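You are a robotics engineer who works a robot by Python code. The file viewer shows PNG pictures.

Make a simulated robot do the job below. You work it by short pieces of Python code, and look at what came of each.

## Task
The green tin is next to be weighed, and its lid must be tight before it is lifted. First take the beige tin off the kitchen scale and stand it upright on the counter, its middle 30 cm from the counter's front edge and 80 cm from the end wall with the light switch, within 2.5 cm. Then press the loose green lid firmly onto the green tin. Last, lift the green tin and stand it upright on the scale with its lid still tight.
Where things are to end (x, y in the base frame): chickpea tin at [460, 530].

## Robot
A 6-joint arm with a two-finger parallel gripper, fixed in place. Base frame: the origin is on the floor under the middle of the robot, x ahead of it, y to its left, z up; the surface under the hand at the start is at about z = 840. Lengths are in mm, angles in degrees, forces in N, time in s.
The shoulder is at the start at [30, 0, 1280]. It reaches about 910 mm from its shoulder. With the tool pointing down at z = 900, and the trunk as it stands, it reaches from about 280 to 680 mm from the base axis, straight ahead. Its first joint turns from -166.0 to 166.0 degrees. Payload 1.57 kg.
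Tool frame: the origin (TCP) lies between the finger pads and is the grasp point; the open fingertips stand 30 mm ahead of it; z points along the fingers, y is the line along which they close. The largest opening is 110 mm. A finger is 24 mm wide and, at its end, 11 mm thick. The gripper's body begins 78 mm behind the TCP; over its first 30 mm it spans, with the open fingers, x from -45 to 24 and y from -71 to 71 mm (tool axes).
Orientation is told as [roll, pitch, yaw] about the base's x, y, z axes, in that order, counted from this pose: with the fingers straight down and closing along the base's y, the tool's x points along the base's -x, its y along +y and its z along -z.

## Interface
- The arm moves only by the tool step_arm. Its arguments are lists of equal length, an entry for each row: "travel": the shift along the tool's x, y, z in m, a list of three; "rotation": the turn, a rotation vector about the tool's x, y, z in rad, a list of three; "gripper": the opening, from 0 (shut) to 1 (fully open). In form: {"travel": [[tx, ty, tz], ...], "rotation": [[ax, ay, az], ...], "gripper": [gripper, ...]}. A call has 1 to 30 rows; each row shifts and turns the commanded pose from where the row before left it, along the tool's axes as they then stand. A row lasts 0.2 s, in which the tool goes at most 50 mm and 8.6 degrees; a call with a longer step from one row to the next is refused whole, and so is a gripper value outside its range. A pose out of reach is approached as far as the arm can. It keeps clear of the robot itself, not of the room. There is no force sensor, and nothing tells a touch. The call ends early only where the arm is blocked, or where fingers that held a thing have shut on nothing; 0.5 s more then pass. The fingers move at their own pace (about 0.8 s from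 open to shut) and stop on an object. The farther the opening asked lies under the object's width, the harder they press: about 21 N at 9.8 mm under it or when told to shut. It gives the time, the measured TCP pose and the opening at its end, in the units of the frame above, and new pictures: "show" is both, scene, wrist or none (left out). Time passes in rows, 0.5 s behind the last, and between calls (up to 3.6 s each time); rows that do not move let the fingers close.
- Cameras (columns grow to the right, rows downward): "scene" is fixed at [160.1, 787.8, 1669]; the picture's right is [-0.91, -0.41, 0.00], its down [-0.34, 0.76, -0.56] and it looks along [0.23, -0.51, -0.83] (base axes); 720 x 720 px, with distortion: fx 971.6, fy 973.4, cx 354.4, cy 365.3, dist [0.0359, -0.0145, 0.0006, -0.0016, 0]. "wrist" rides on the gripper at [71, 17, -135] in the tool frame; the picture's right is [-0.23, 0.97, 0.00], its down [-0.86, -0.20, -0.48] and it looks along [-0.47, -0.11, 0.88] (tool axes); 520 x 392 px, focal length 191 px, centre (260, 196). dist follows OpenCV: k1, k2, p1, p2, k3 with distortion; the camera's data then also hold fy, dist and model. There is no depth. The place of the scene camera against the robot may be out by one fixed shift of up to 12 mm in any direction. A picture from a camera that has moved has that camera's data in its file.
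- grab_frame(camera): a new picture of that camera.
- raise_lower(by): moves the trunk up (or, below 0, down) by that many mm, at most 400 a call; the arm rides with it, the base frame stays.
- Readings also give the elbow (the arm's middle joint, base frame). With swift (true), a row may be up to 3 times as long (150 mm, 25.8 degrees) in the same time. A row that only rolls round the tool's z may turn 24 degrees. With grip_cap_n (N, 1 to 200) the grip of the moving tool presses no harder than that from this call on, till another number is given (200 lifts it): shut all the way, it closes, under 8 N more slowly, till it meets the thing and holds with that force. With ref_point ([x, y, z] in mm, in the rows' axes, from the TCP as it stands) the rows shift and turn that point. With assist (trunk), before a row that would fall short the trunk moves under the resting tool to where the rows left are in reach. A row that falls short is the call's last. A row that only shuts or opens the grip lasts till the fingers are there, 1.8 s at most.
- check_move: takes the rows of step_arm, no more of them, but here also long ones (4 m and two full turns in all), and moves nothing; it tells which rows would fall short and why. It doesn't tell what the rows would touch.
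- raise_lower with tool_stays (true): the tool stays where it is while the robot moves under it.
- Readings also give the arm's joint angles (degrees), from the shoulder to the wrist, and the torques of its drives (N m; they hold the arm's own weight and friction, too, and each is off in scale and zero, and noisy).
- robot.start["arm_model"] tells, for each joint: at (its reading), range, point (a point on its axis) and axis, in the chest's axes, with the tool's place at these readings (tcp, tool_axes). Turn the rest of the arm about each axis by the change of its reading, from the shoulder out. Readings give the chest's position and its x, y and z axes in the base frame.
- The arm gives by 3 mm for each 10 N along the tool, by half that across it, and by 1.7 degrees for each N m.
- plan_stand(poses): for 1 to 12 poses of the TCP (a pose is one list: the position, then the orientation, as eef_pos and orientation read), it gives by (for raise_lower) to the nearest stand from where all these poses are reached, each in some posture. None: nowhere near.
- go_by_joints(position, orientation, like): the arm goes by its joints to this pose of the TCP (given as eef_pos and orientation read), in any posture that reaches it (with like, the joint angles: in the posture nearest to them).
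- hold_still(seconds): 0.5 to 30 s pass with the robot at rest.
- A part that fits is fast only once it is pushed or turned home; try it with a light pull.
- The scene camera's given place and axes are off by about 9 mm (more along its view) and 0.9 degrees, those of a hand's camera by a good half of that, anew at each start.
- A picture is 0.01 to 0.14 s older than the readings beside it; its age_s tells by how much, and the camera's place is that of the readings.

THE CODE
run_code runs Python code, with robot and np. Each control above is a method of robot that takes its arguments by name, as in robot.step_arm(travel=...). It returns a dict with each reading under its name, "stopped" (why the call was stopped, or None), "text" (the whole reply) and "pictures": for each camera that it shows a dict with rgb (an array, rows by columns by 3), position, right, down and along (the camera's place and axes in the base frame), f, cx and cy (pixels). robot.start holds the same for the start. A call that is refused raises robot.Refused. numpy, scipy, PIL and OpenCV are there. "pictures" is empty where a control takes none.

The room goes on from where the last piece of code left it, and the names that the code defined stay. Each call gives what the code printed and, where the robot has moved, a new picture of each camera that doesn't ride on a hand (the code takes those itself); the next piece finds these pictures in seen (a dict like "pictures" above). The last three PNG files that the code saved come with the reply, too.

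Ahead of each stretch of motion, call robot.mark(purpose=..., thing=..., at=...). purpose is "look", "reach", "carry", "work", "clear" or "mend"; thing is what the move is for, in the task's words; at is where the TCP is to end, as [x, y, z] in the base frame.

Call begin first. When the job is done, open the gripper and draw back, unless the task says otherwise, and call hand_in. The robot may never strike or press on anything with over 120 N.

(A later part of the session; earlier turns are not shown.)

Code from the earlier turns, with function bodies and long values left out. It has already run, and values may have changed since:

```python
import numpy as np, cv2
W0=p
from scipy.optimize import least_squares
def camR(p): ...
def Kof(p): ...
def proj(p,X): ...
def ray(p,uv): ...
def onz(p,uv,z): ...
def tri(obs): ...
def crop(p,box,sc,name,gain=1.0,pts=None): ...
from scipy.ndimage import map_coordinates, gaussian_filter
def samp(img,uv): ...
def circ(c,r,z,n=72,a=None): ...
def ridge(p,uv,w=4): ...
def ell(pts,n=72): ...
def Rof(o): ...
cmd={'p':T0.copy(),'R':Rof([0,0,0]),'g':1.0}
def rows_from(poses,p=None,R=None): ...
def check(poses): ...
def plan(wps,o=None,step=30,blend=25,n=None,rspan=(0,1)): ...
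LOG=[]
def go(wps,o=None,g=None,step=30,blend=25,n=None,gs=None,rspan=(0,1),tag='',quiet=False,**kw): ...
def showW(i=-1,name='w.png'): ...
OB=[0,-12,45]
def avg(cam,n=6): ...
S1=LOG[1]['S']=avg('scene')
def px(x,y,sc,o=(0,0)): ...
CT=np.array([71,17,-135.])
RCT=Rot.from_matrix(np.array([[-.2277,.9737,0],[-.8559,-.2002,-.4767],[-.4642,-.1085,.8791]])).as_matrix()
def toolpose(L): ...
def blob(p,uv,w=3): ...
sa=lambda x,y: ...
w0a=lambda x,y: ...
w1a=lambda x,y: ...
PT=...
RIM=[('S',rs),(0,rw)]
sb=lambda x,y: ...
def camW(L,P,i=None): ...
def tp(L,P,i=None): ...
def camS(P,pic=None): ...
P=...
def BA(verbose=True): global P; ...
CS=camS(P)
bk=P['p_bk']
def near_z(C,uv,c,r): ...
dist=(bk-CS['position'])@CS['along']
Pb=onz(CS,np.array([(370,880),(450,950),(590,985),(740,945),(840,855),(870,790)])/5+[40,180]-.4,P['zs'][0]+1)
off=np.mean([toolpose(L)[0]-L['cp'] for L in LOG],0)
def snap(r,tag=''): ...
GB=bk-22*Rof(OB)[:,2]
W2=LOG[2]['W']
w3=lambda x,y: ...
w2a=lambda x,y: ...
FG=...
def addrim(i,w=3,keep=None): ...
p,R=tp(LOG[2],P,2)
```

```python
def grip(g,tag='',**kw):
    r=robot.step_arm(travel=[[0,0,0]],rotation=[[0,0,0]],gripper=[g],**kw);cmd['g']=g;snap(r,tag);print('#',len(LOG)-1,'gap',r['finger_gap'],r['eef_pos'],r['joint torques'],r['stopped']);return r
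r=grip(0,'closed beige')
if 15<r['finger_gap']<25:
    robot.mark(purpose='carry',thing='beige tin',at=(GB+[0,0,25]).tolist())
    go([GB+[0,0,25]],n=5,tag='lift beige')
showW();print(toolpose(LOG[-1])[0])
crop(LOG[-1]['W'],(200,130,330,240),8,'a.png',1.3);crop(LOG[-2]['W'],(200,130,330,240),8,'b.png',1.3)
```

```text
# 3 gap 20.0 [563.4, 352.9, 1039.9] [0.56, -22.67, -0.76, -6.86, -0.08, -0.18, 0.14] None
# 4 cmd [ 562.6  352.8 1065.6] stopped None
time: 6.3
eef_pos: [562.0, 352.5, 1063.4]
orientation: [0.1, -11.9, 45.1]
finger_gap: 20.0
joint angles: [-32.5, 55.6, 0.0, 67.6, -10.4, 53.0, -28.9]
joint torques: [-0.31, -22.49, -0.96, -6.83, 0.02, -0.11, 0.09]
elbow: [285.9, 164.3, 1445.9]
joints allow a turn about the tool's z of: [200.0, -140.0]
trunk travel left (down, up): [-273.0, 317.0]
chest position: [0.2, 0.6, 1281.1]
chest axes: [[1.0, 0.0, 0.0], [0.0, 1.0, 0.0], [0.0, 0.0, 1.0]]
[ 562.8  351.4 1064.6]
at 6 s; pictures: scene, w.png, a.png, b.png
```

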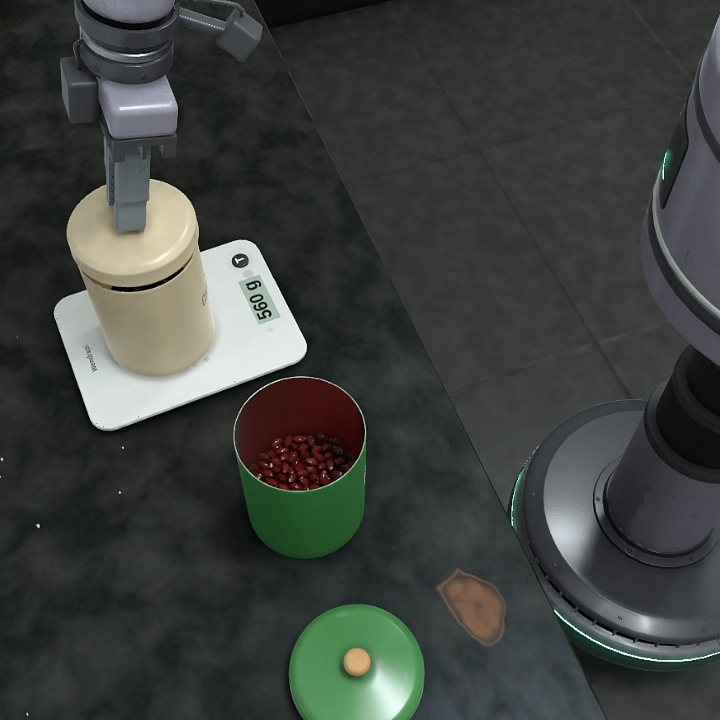

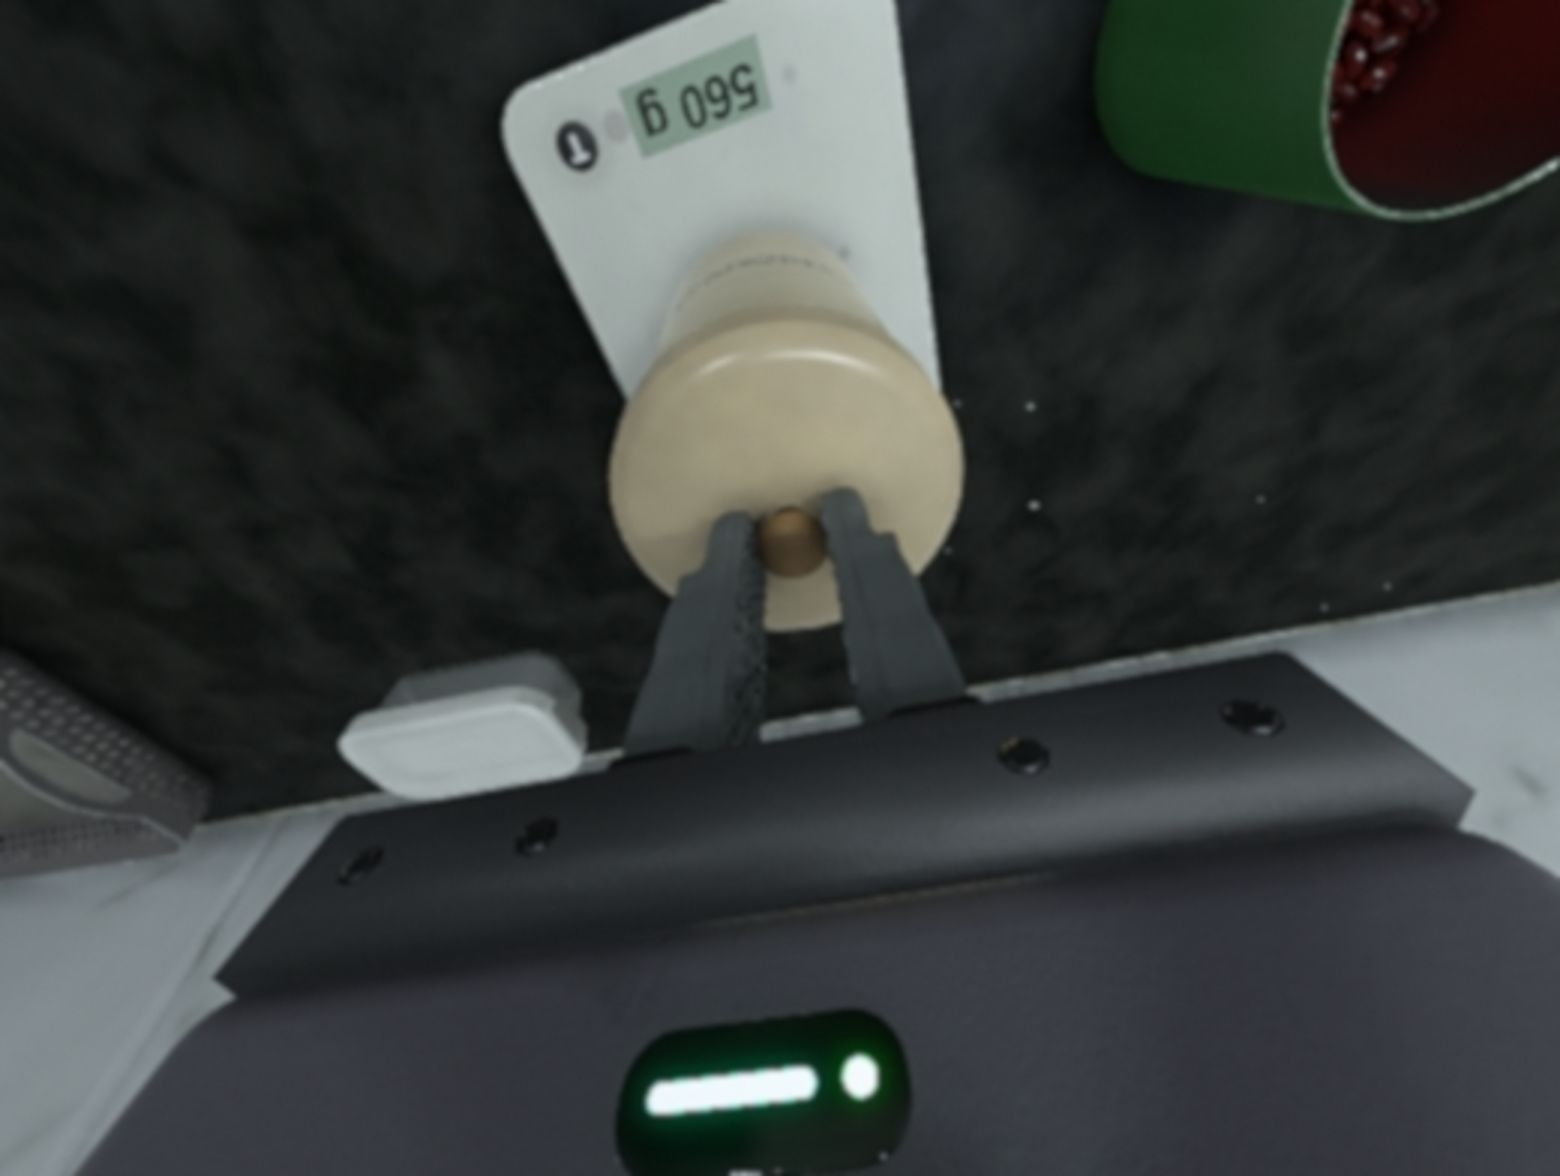

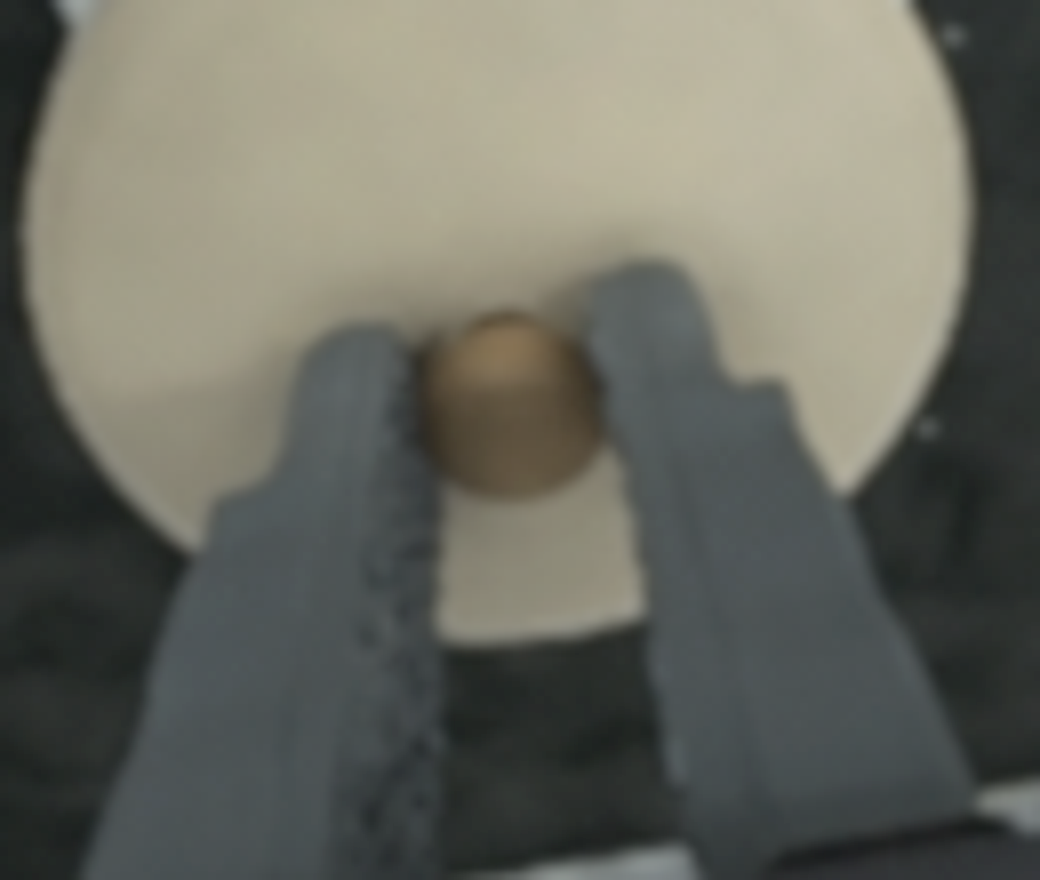

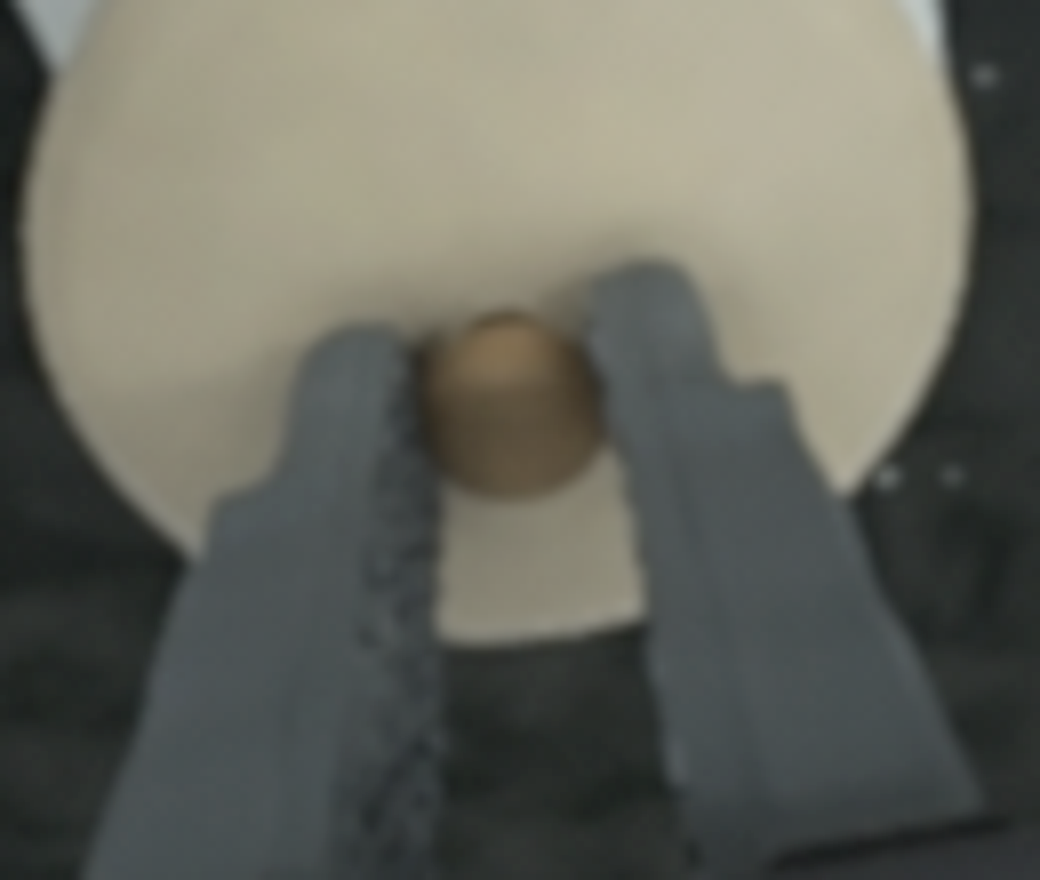

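```python
CS=camS(P);bk=P['p_bk']
crop(LOG[4]['S'],(55,170,235,390),6,'a.png',1,proj(CS,circ(bk,52.5,P['zs'][0]+135.5)))
crop(LOG[3]['S'],(55,170,295,390),6,'b.png',1)
crop(S1,(55,170,235,390),6,'c.png',1,np.r_[proj(CS,circ(bk,54.5,981.5)),proj(CS,circ(bk,54.5,996)),proj(CS,circ(bk,52.5,861.5))])
for L in LOG[2:]:print(L['tag'],toolpose(L)[0],L['p'],L['q'],L['tq'])
```

```text
at beige knob [ 562.8  353.9 1041.6] [ 563.5  352.9 1039.9] [-32.5  58.    0.   67.3  -9.5  50.4 -28.4] [  0.2 -22.8  -0.1  -6.    0.1  -0.1   0.1]
closed beige [ 562.7  353.9 1041.5] [ 563.4  352.9 1039.9] [-32.5  58.    0.   67.3  -9.5  50.3 -28.4] [  0.6 -22.7  -0.8  -6.9  -0.1  -0.2   0.1]
lift beige [ 562.8  351.4 1064.6] [ 562.   352.5 1063.4] [-32.5  55.6   0.   67.6 -10.4  53.  -28.9] [ -0.3 -22.5  -1.   -6.8   0.   -0.1   0.1]
at 6 s; pictures: a.png, b.png, c.png
```

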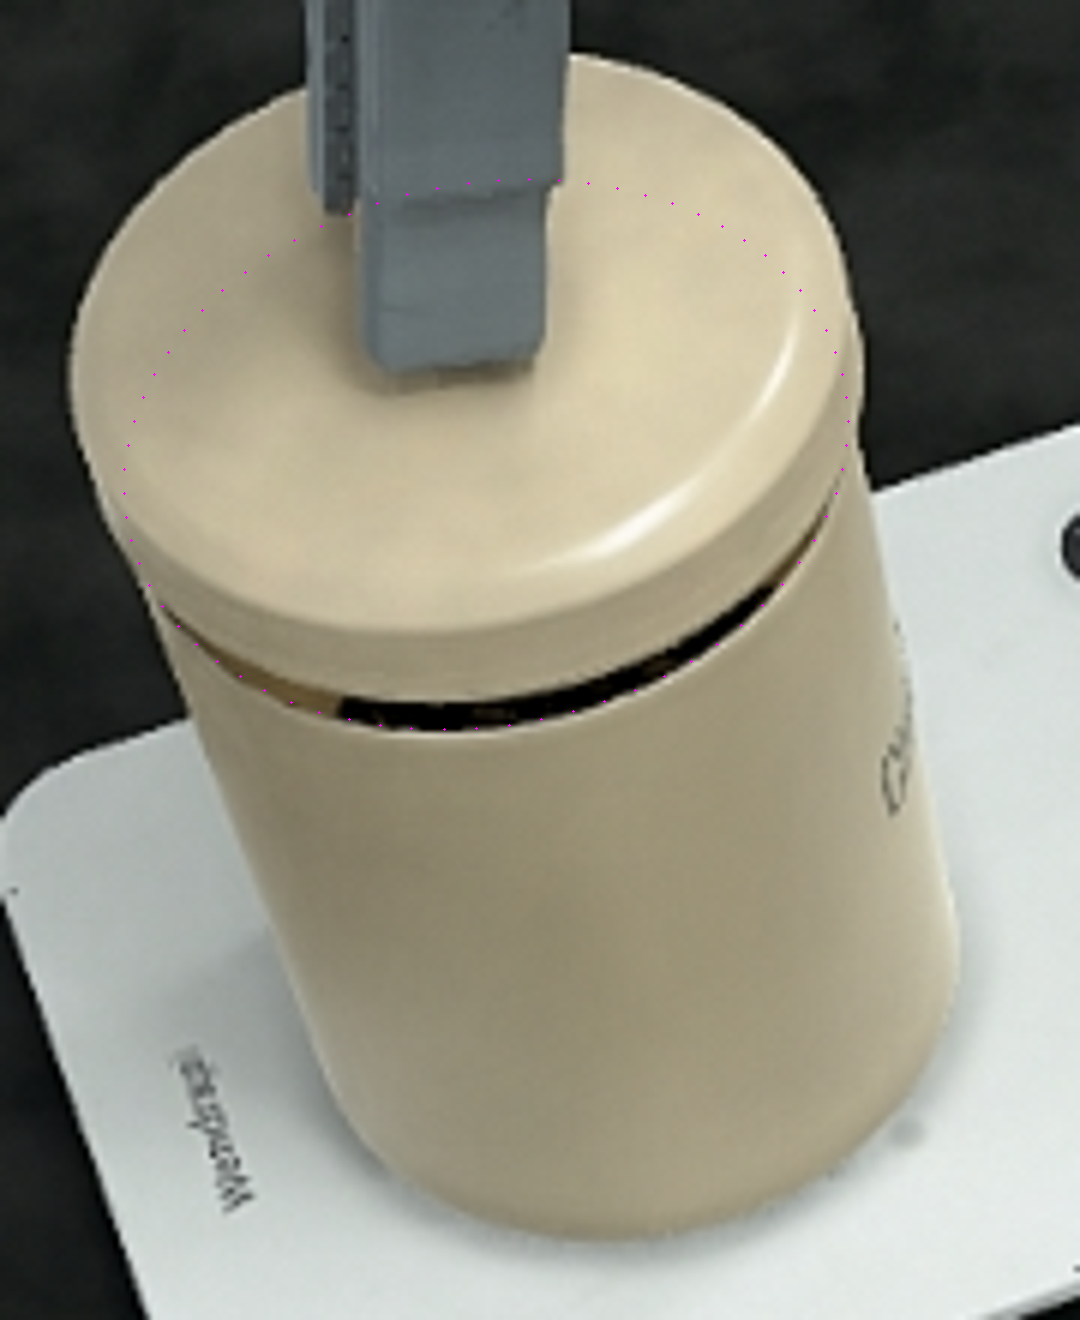

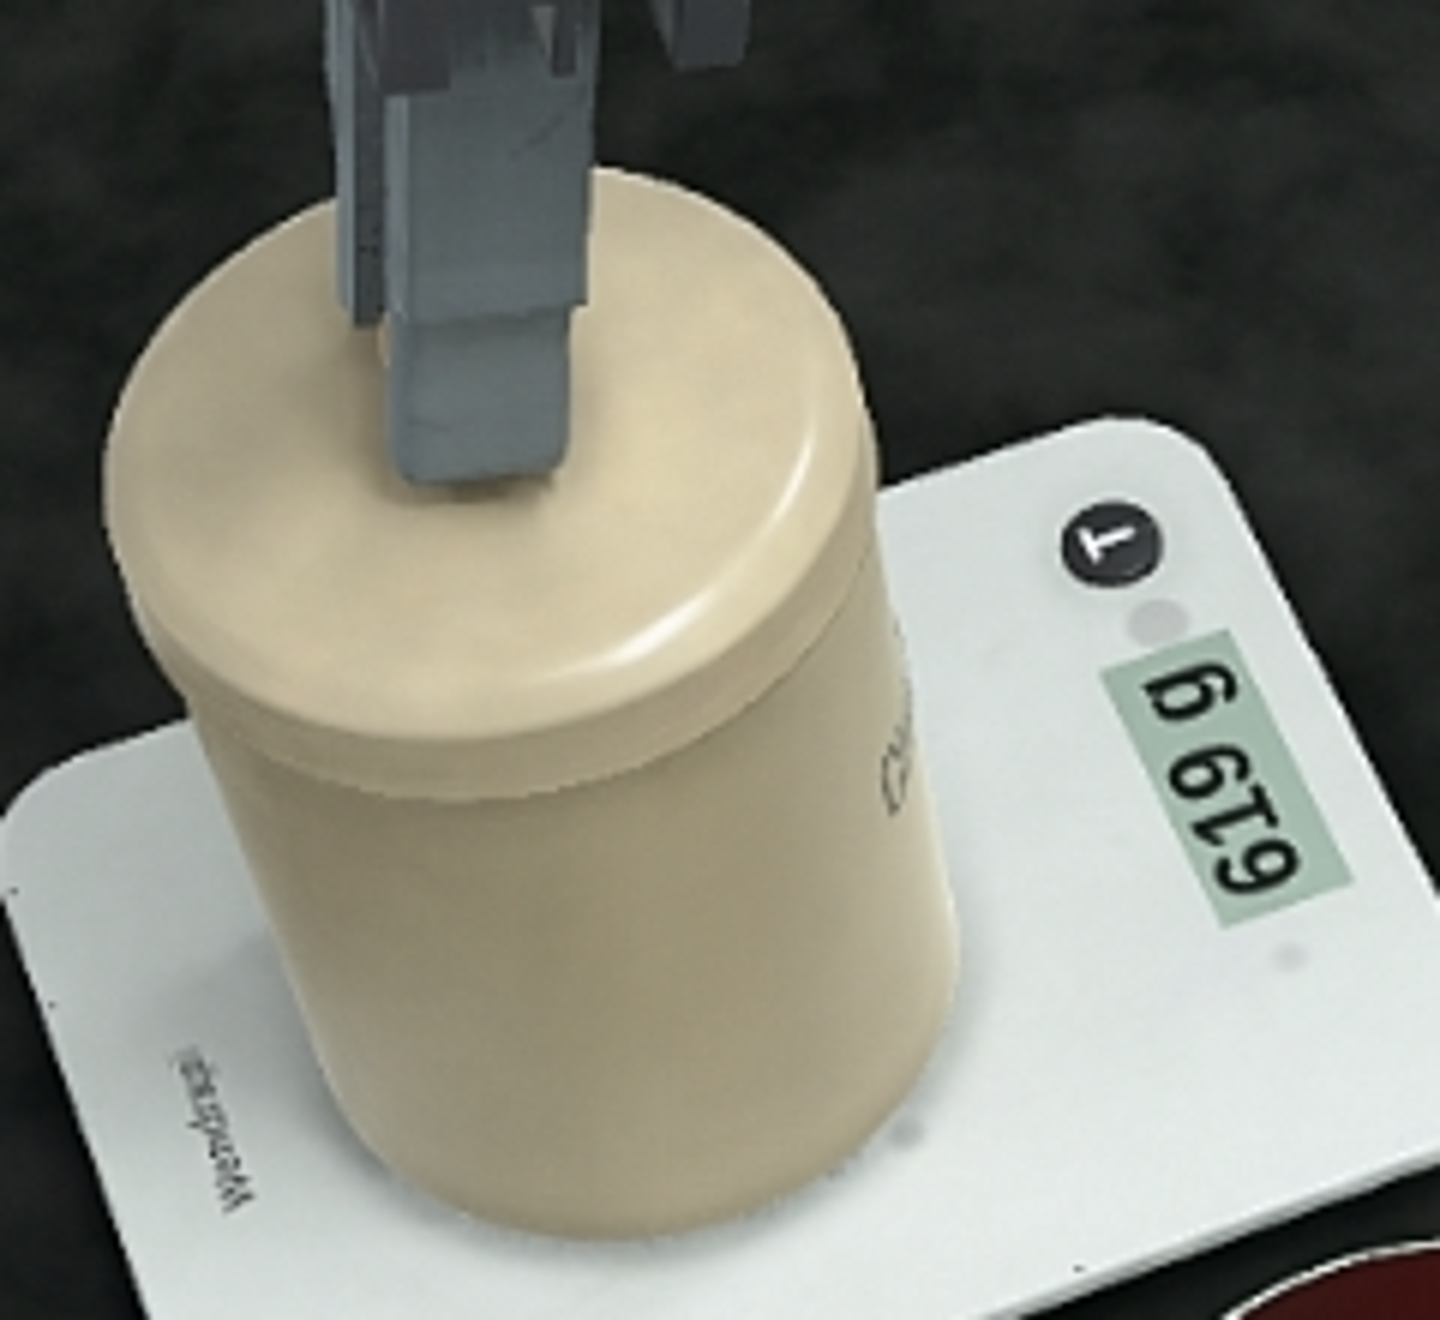

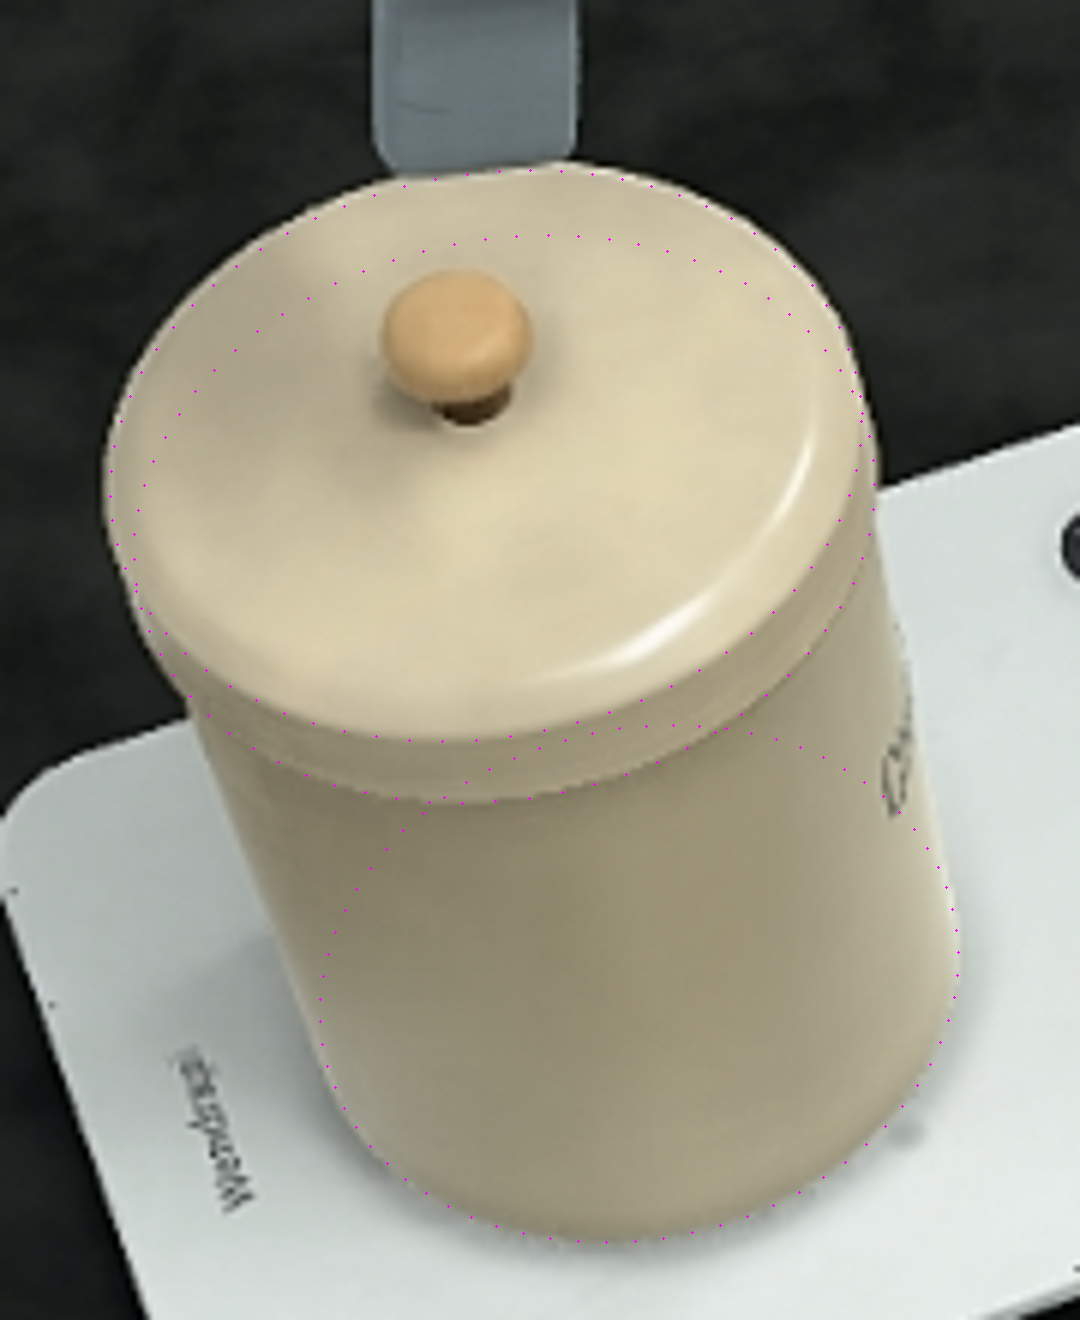

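```python
robot.mark(purpose='mend',thing='beige tin lid',at=GB.tolist())
go([GB],n=7,tag='beige lid back')
print(toolpose(LOG[-1])[0])
crop(LOG[-1]['S'],(55,170,295,390),6,'b.png',1);crop(LOG[-1]['W'],(200,130,330,240),8,'a.png',1.3)
```

```text
# 5 cmd [ 562.6  352.8 1040.6] stopped None
time: 8.0
eef_pos: [561.6, 352.6, 1040.9]
orientation: [0.0, -11.9, 45.2]
finger_gap: 20.0
joint angles: [-32.5, 57.9, 0.0, 67.4, -9.5, 50.2, -28.3]
joint torques: [0.02, -19.22, -0.46, -5.64, -0.05, -0.02, 0.09]
elbow: [291.5, 168.9, 1432.5]
joints allow a turn about the tool's z of: [200.0, -140.0]
trunk travel left (down, up): [-273.0, 317.0]
chest position: [-0.1, 0.4, 1281.1]
chest axes: [[1.0, 0.0, 0.0003], [0.0, 1.0, 0.0002], [-0.0003, -0.0002, 1.0]]
[ 562.4  352.8 1040.9]
at 8 s; pictures: scene, b.png, a.png
```

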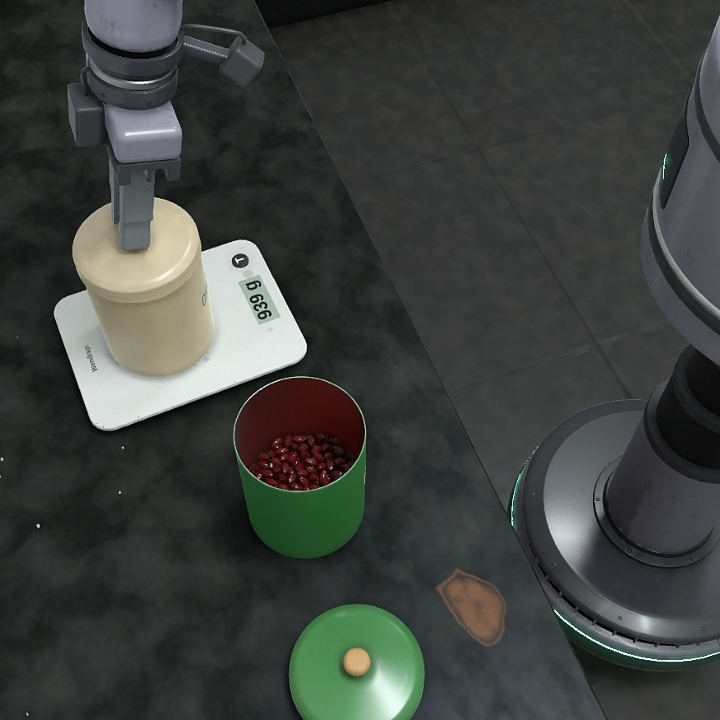

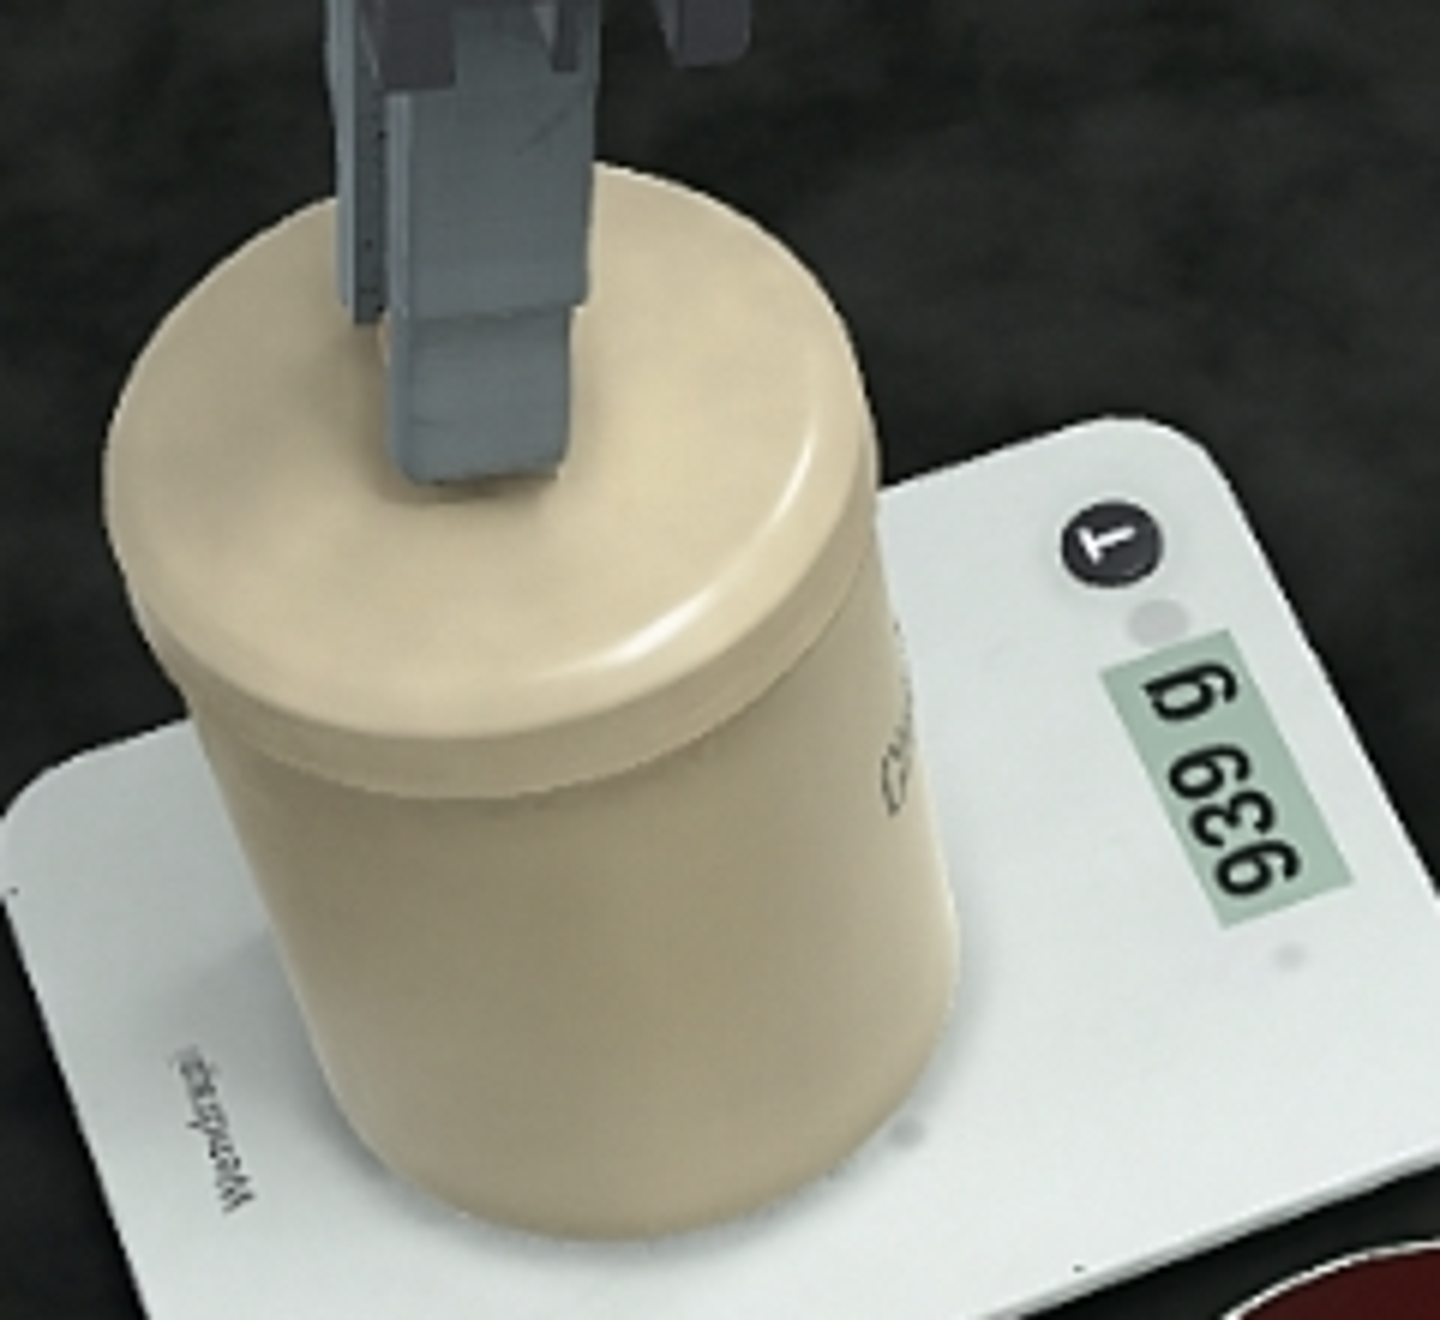

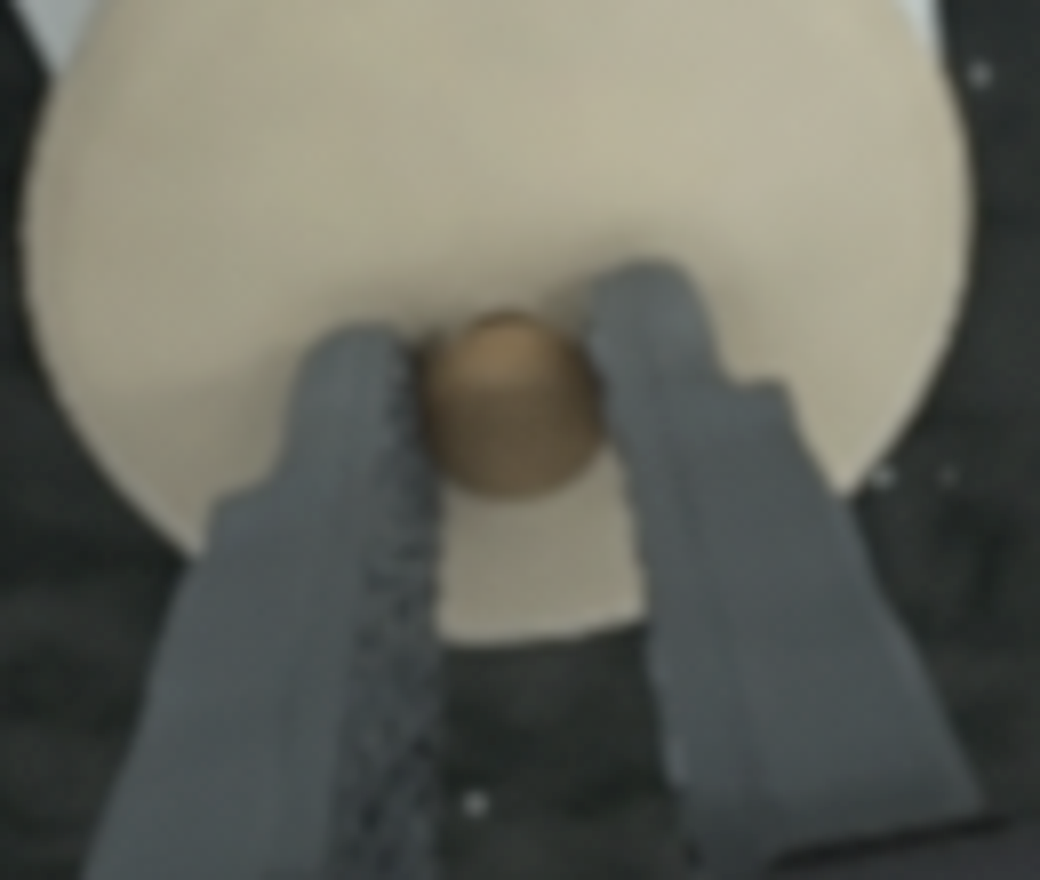

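```python
robot.mark(purpose='mend',thing='beige tin lid',at=(GB-[0,0,7]).tolist())
go([GB-[0,0,7]],n=4,tag='beige lid press')
print(toolpose(LOG[-1])[0])
crop(LOG[-1]['S'],(55,170,295,390),6,'b.png',1);crop(LOG[-1]['W'],(200,130,330,240),8,'a.png',1.3)
def edge(img,uv,n,w=3,sign=-1,sg=.6):
    s_=np.arange(-w,w+.01,.05);Pp=uv[:,None]+s_[None,:,None]*n[:,None]
    v=np.gradient(samp(gaussian_filter(img.astype(float),sg),Pp),axis=1)*sign/.05;i=v.argmax(1)
    return Pp[np.arange(len(uv)),i],s_[i],v.max(1)
def normals(uv):
    t=np.roll(uv,-1,0)-np.roll(uv,1,0);n=np.c_[t[:,1],-t[:,0]];n/=np.linalg.norm(n,axis=1,keepdims=True)
    return n*np.sign(((uv-uv.mean(0))*n).sum(1))[:,None]
uv=proj(CS,circ(bk,55,996.5,360));n=normals(uv);m=(n[:,1]<-.6)&((uv[:,0]<104)|(uv[:,0]>162))
for i in (0,1,2,3,5,6):
    q,d,c=edge(LOG[i]['S']['rgb'][...,0],uv[m],n[m]);print(i,LOG[i]['tag'],'lid top edge px %.2f'%d.mean())
```

```text
# 6 cmd [ 562.6  352.8 1033.6] stopped None
time: 8.9
eef_pos: [562.0, 352.0, 1038.7]
orientation: [0.0, -12.1, 45.2]
finger_gap: 20.0
joint angles: [-32.5, 58.1, 0.0, 67.4, -9.2, 49.8, -28.3]
joint torques: [0.46, -12.68, -0.36, -2.34, -0.08, 0.32, 0.09]
elbow: [291.9, 167.3, 1428.5]
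joints allow a turn about the tool's z of: [200.0, -140.0]
trunk travel left (down, up): [-273.0, 317.0]
chest position: [-1.6, 0.4, 1281.6]
chest axes: [[1.0, 0.0, 0.0011], [0.0, 1.0, 0.0006], [-0.0011, -0.0006, 1.0]]
[ 562.6  352.4 1041.4]
0 start lid top edge px 0.47
1 hover beige lid top edge px 0.46
2 at beige knob lid top edge px 0.47
3 closed beige lid top edge px 0.61
5 beige lid back lid top edge px 0.91
6 beige lid press lid top edge px 0.44
at 9 s; pictures: scene, b.png, a.png
```

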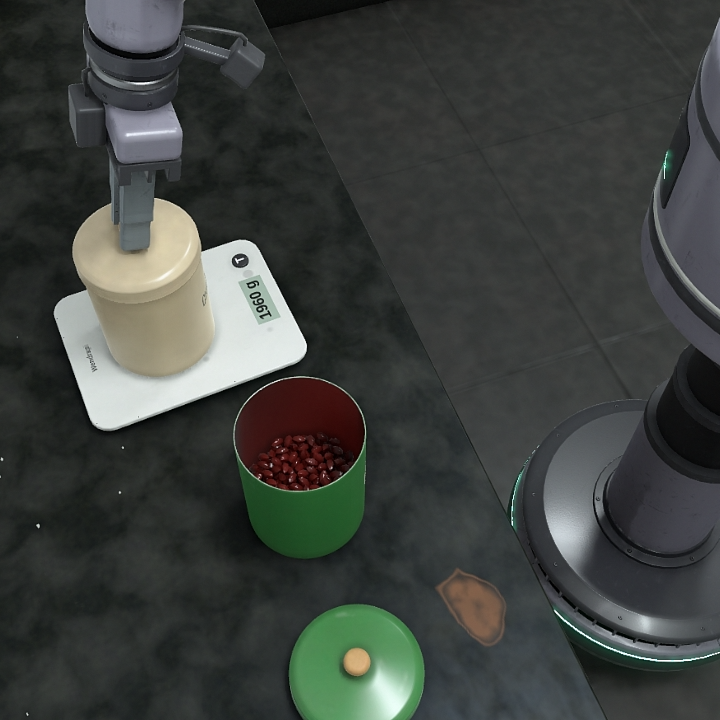

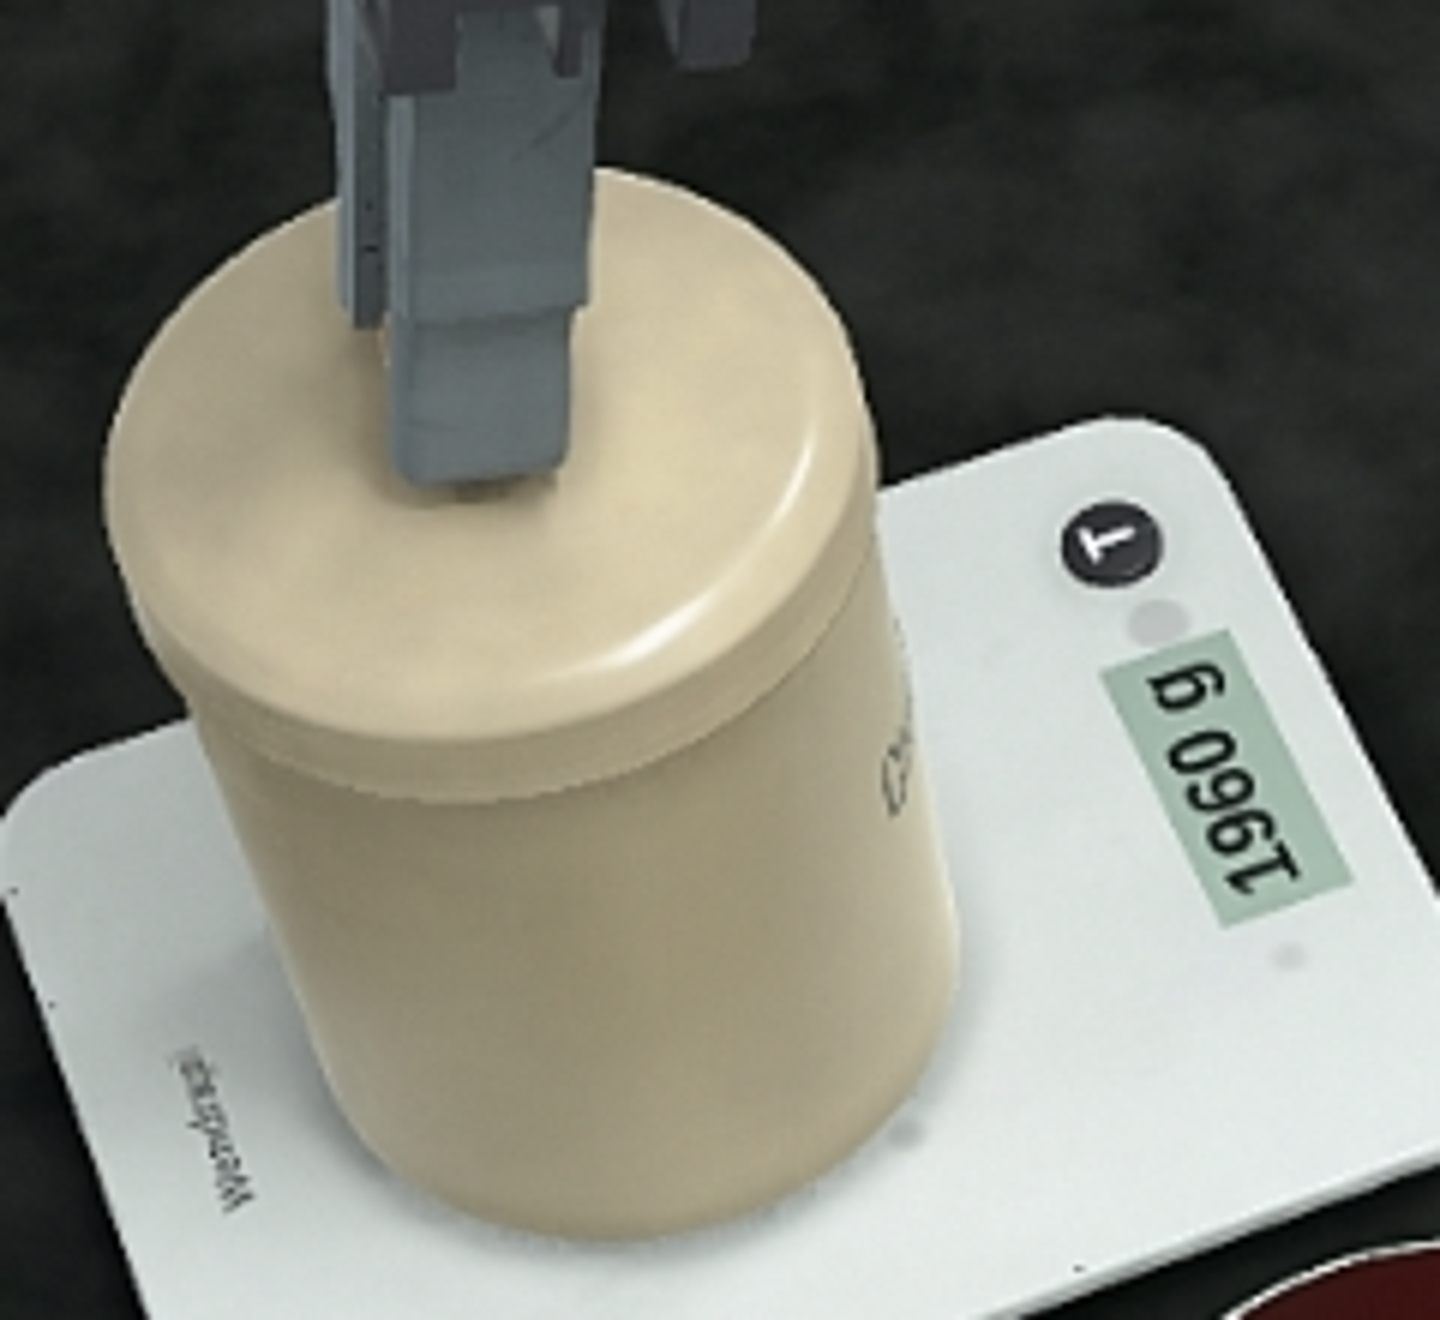

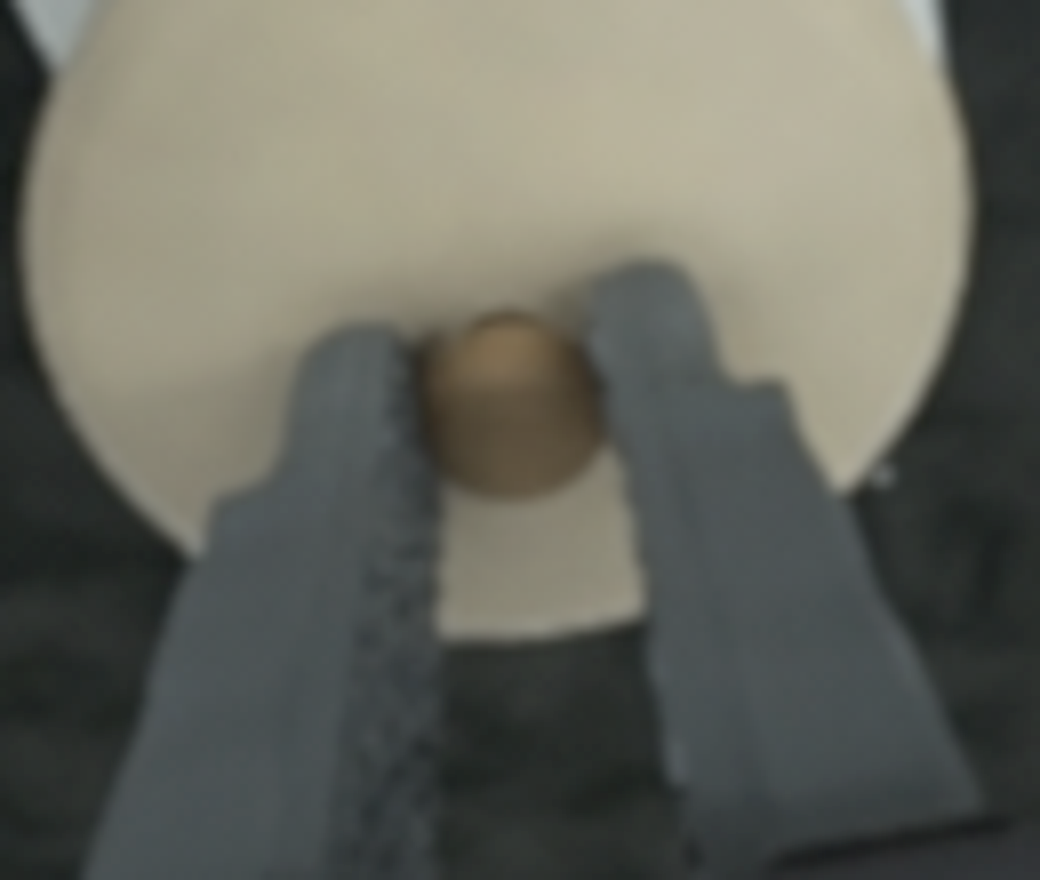

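```python
def box(x,y,z,d=4):
    g=[np.linspace(a,b,max(2,int((b-a)/d)+1)) for a,b in(x,y,z)];return np.stack(np.meshgrid(*g),-1).reshape(-1,3)
camb=box((-18,18),(-18,18),(-32,3))@RCT+CT+P['wt']
HAND={'f':np.r_[box((-12,12),(55.1,66),(5,30),2),box((-12,12),(-66,-55.1),(5,30),2),box((-13,13),(55.1,71),(-95,5),2),box((-13,13),(-71,-55.1),(-95,5),2)],
'body':np.r_[box((-24,24),(-62,62),(-135,-78)),box((-45,-24),(-30,30),(-135,-78)),box((-40,40),(-40,40),(-240,-135),8)],'cam':camb}
def dcyl(X,c,r,z0,z1):
    dr=np.hypot(X[:,0]-c[0],X[:,1]-c[1])-r;dz=np.maximum(z0-X[:,2],X[:,2]-z1)
    return (np.hypot(np.maximum(dr,0),np.maximum(dz,0))+np.minimum(np.maximum(dr,dz),0)).min()
def bodygrasp(c,zb,th,yaw,h,dz):
    R=Rof([0,-th,yaw]);return np.array([c[0],c[1],zb+h])-dz*R[:,2],R
gc=P['rim'][:2];ZC=841.5
u=np.array([460,530])-gc;u/=np.linalg.norm(u)
for th,dz in((35,19),(40,19),(45,18),(55,15)):
    t=np.radians(th);h=121-22/np.tan(t)-12/np.sin(t)
    c=np.array([460,530])+8*u
    p,R=bodygrasp(c,ZC,th,45,h,dz);X=HAND['body']@R.T+p
    print('th',th,'h %.0f'%h,'own lid %.1f knob %.1f'%(dcyl(X,c,55,ZC+121,ZC+140),dcyl(X,c,11,ZC+121,ZC+166)))
    for yaw in(35,45,60,75,90,100,110,120):
        p,R=bodygrasp(c,ZC,th,yaw,h,dz)
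        print('   yaw',yaw,{k:round(dcyl(v@R.T+p,gc,53,ZC,977.5),1) for k,v in HAND.items()},'reach %.0f'%np.linalg.norm(p-243*R[:,2]-[30,0,1281]))
```

```text
th 35 h 69 own lid 7.0 knob 11.2
   yaw 35 {'f': np.float64(33.3), 'body': np.float64(5.3), 'cam': np.float64(-4.5)} reach 569
   yaw 45 {'f': np.float64(20.8), 'body': np.float64(3.4), 'cam': np.float64(-4.5)} reach 563
   yaw 60 {'f': np.float64(5.8), 'body': np.float64(-1.6), 'cam': np.float64(-2.4)} reach 564
   yaw 75 {'f': np.float64(-5.0), 'body': np.float64(-1.6), 'cam': np.float64(13.4)} reach 578
   yaw 90 {'f': np.float64(-7.7), 'body': np.float64(-1.6), 'cam': np.float64(48.0)} reach 602
   yaw 100 {'f': np.float64(-1.3), 'body': np.float64(9.2), 'cam': np.float64(70.0)} reach 623
   yaw 110 {'f': np.float64(6.9), 'body': np.float64(22.0), 'cam': np.float64(90.7)} reach 646
   yaw 120 {'f': np.float64(11.0), 'body': np.float64(33.3), 'cam': np.float64(110.1)} reach 671
th 40 h 76 own lid 12.8 knob 21.6
   yaw 35 {'f': np.float64(29.2), 'body': np.float64(1.9), 'cam': np.float64(-10.3)} reach 555
   yaw 45 {'f': np.float64(16.6), 'body': np.float64(-0.1), 'cam': np.float64(-10.3)} reach 548
   yaw 60 {'f': np.float64(2.4), 'body': np.float64(-1.0), 'cam': np.float64(-6.8)} reach 549
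   yaw 75 {'f': np.float64(-7.0), 'body': np.float64(-1.0), 'cam': np.float64(16.4)} reach 565
   yaw 90 {'f': np.float64(-8.7), 'body': np.float64(-1.0), 'cam': np.float64(51.2)} reach 593
   yaw 100 {'f': np.float64(-1.3), 'body': np.float64(10.8), 'cam': np.float64(73.6)} reach 616
   yaw 110 {'f': np.float64(6.9), 'body': np.float64(25.0), 'cam': np.float64(94.8)} reach 642
   yaw 120 {'f': np.float64(11.0), 'body': np.float64(37.7), 'cam': np.float64(114.7)} reach 670
th 45 h 82 own lid 16.2 knob 29.6
   yaw 35 {'f': np.float64(24.9), 'body': np.float64(-2.2), 'cam': np.float64(-18.7)} reach 543
   yaw 45 {'f': np.float64(12.2), 'body': np.float64(-3.1), 'cam': np.float64(-18.2)} reach 536
   yaw 60 {'f': np.float64(-0.6), 'body': np.float64(-3.1), 'cam': np.float64(-12.9)} reach 537
   yaw 75 {'f': np.float64(-8.7), 'body': np.float64(-3.1), 'cam': np.float64(18.7)} reach 555
   yaw 90 {'f': np.float64(-10.1), 'body': np.float64(-3.1), 'cam': np.float64(53.8)} reach 586
   yaw 100 {'f': np.float64(-1.3), 'body': np.float64(11.7), 'cam': np.float64(76.3)} reach 612
   yaw 110 {'f': np.float64(6.9), 'body': np.float64(26.7), 'cam': np.float64(97.8)} reach 640
   yaw 120 {'f': np.float64(11.0), 'body': np.float64(40.5), 'cam': np.float64(118.1)} reach 671
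th 55 h 91 own lid 19.8 knob 42.2
   yaw 35 {'f': np.float64(15.4), 'body': np.float64(-9.0), 'cam': np.float64(-30.9)} reach 530
   yaw 45 {'f': np.float64(2.3), 'body': np.float64(-9.3), 'cam': np.float64(-31.6)} reach 521
   yaw 60 {'f': np.float64(-6.4), 'body': np.float64(-11.4), 'cam': np.float64(-13.8)} reach 523
   yaw 75 {'f': np.float64(-13.3), 'body': np.float64(-11.4), 'cam': np.float64(20.5)} reach 543
   yaw 90 {'f': np.float64(-12.1), 'body': np.float64(-3.7), 'cam': np.float64(55.8)} reach 579
   yaw 100 {'f': np.float64(-1.3), 'body': np.float64(12.0), 'cam': np.float64(78.7)} reach 609
   yaw 110 {'f': np.float64(6.9), 'body': np.float64(28.2), 'cam': np.float64(100.8)} reach 642
   yaw 120 {'f': np.float64(11.0), 'body': np.float64(43.6), 'cam': np.float64(121.7)} reach 677
at 9 s; pictures: none, as the robot has not moved
```

```python
sc=robot.grab_frame(camera='scene')['pictures']['scene'];crop(sc,(55,170,295,390),4,'b.png',1)
q,d,c=edge(sc['rgb'][...,0],uv[m],n[m]);print('lid edge',d.mean())
C0=camW(LOG[0],P,0)
E=np.r_[onz(CS,[(270,30),(332,160),(440,385),(606,719)],ZC),onz(C0,[w3(750,10),w3(640,260),w3(510,570)],ZC)][:,:2];print(E)
e0=E.mean(0);tt=np.linalg.svd(E-e0)[2];nn=tt[1]*np.sign(tt[1][0]);al=tt[0]*np.sign(tt[0][1])
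print('normal deg',np.degrees(np.arctan2(nn[1],nn[0])),'resid',(E-e0)@nn,'goal from edge',(np.array([460,530])-e0)@nn)
Wl=np.r_[onz(CS,[(272,27),(385,0)],0),onz(C0,[w3(0,603),w3(385,752)],0)][:,:2];print('goal from end wall skirting',(np.array([460,530])-Wl)@al)
TH=50;HB=86;DZ=16
cB=np.array([460,530])+9*np.array([np.cos(np.radians(30)),np.sin(np.radians(30))])
pP,RP=bodygrasp(bk,P['zs'][0],TH,87,HB,DZ);pQ,RQ=bodygrasp(cB,ZC,TH,112,HB,DZ)
print(cB,pP,pQ,{k:round(dcyl(v@RQ.T+pQ,gc,53,ZC,977.5),1) for k,v in HAND.items()})
O1=[0,-TH,87];O2=[0,-TH,112]
print(check([(GB+[0,0,35],OB),(pP-90*RP[:,2]+[0,0,40],O1),(pP-70*RP[:,2],O1),(pP,O1),(pP+[0,0,25],O1),(pQ+[0,0,45],O2),(pQ,O2),(pQ-110*RQ[:,2],O2),(pQ-110*RQ[:,2]+[0,0,70],O2),([356,456,1100],[0,0,45]),([250,578,1000],[0,0,45]),([250,578,900],[0,0,45])]))
```

```text
lid edge 0.44485294117645835
[[ 694.8 -123.6]
 [ 522.8   51.9]
 [ 293.1  285.3]
 [  53.1  523.3]
 [ 203.2  371.9]
 [ 302.   272.4]
 [ 490.1   89.5]]
normal deg 44.86056679381407 resid [-2.  -0.2  1.7 -0.6 -1.  -1.1  3.2] goal from edge 292.5836445466417
goal from end wall skirting [1698.7 1701.8 1701.8 1715.8]
[467.8 534.5] [565.  344.3 956.9] [472.4 523.1 937.8] {'f': np.float64(9.1), 'body': np.float64(31.2), 'cam': np.float64(105.3)}
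every row is in reach
at 9 s; pictures: scene, b.png
```

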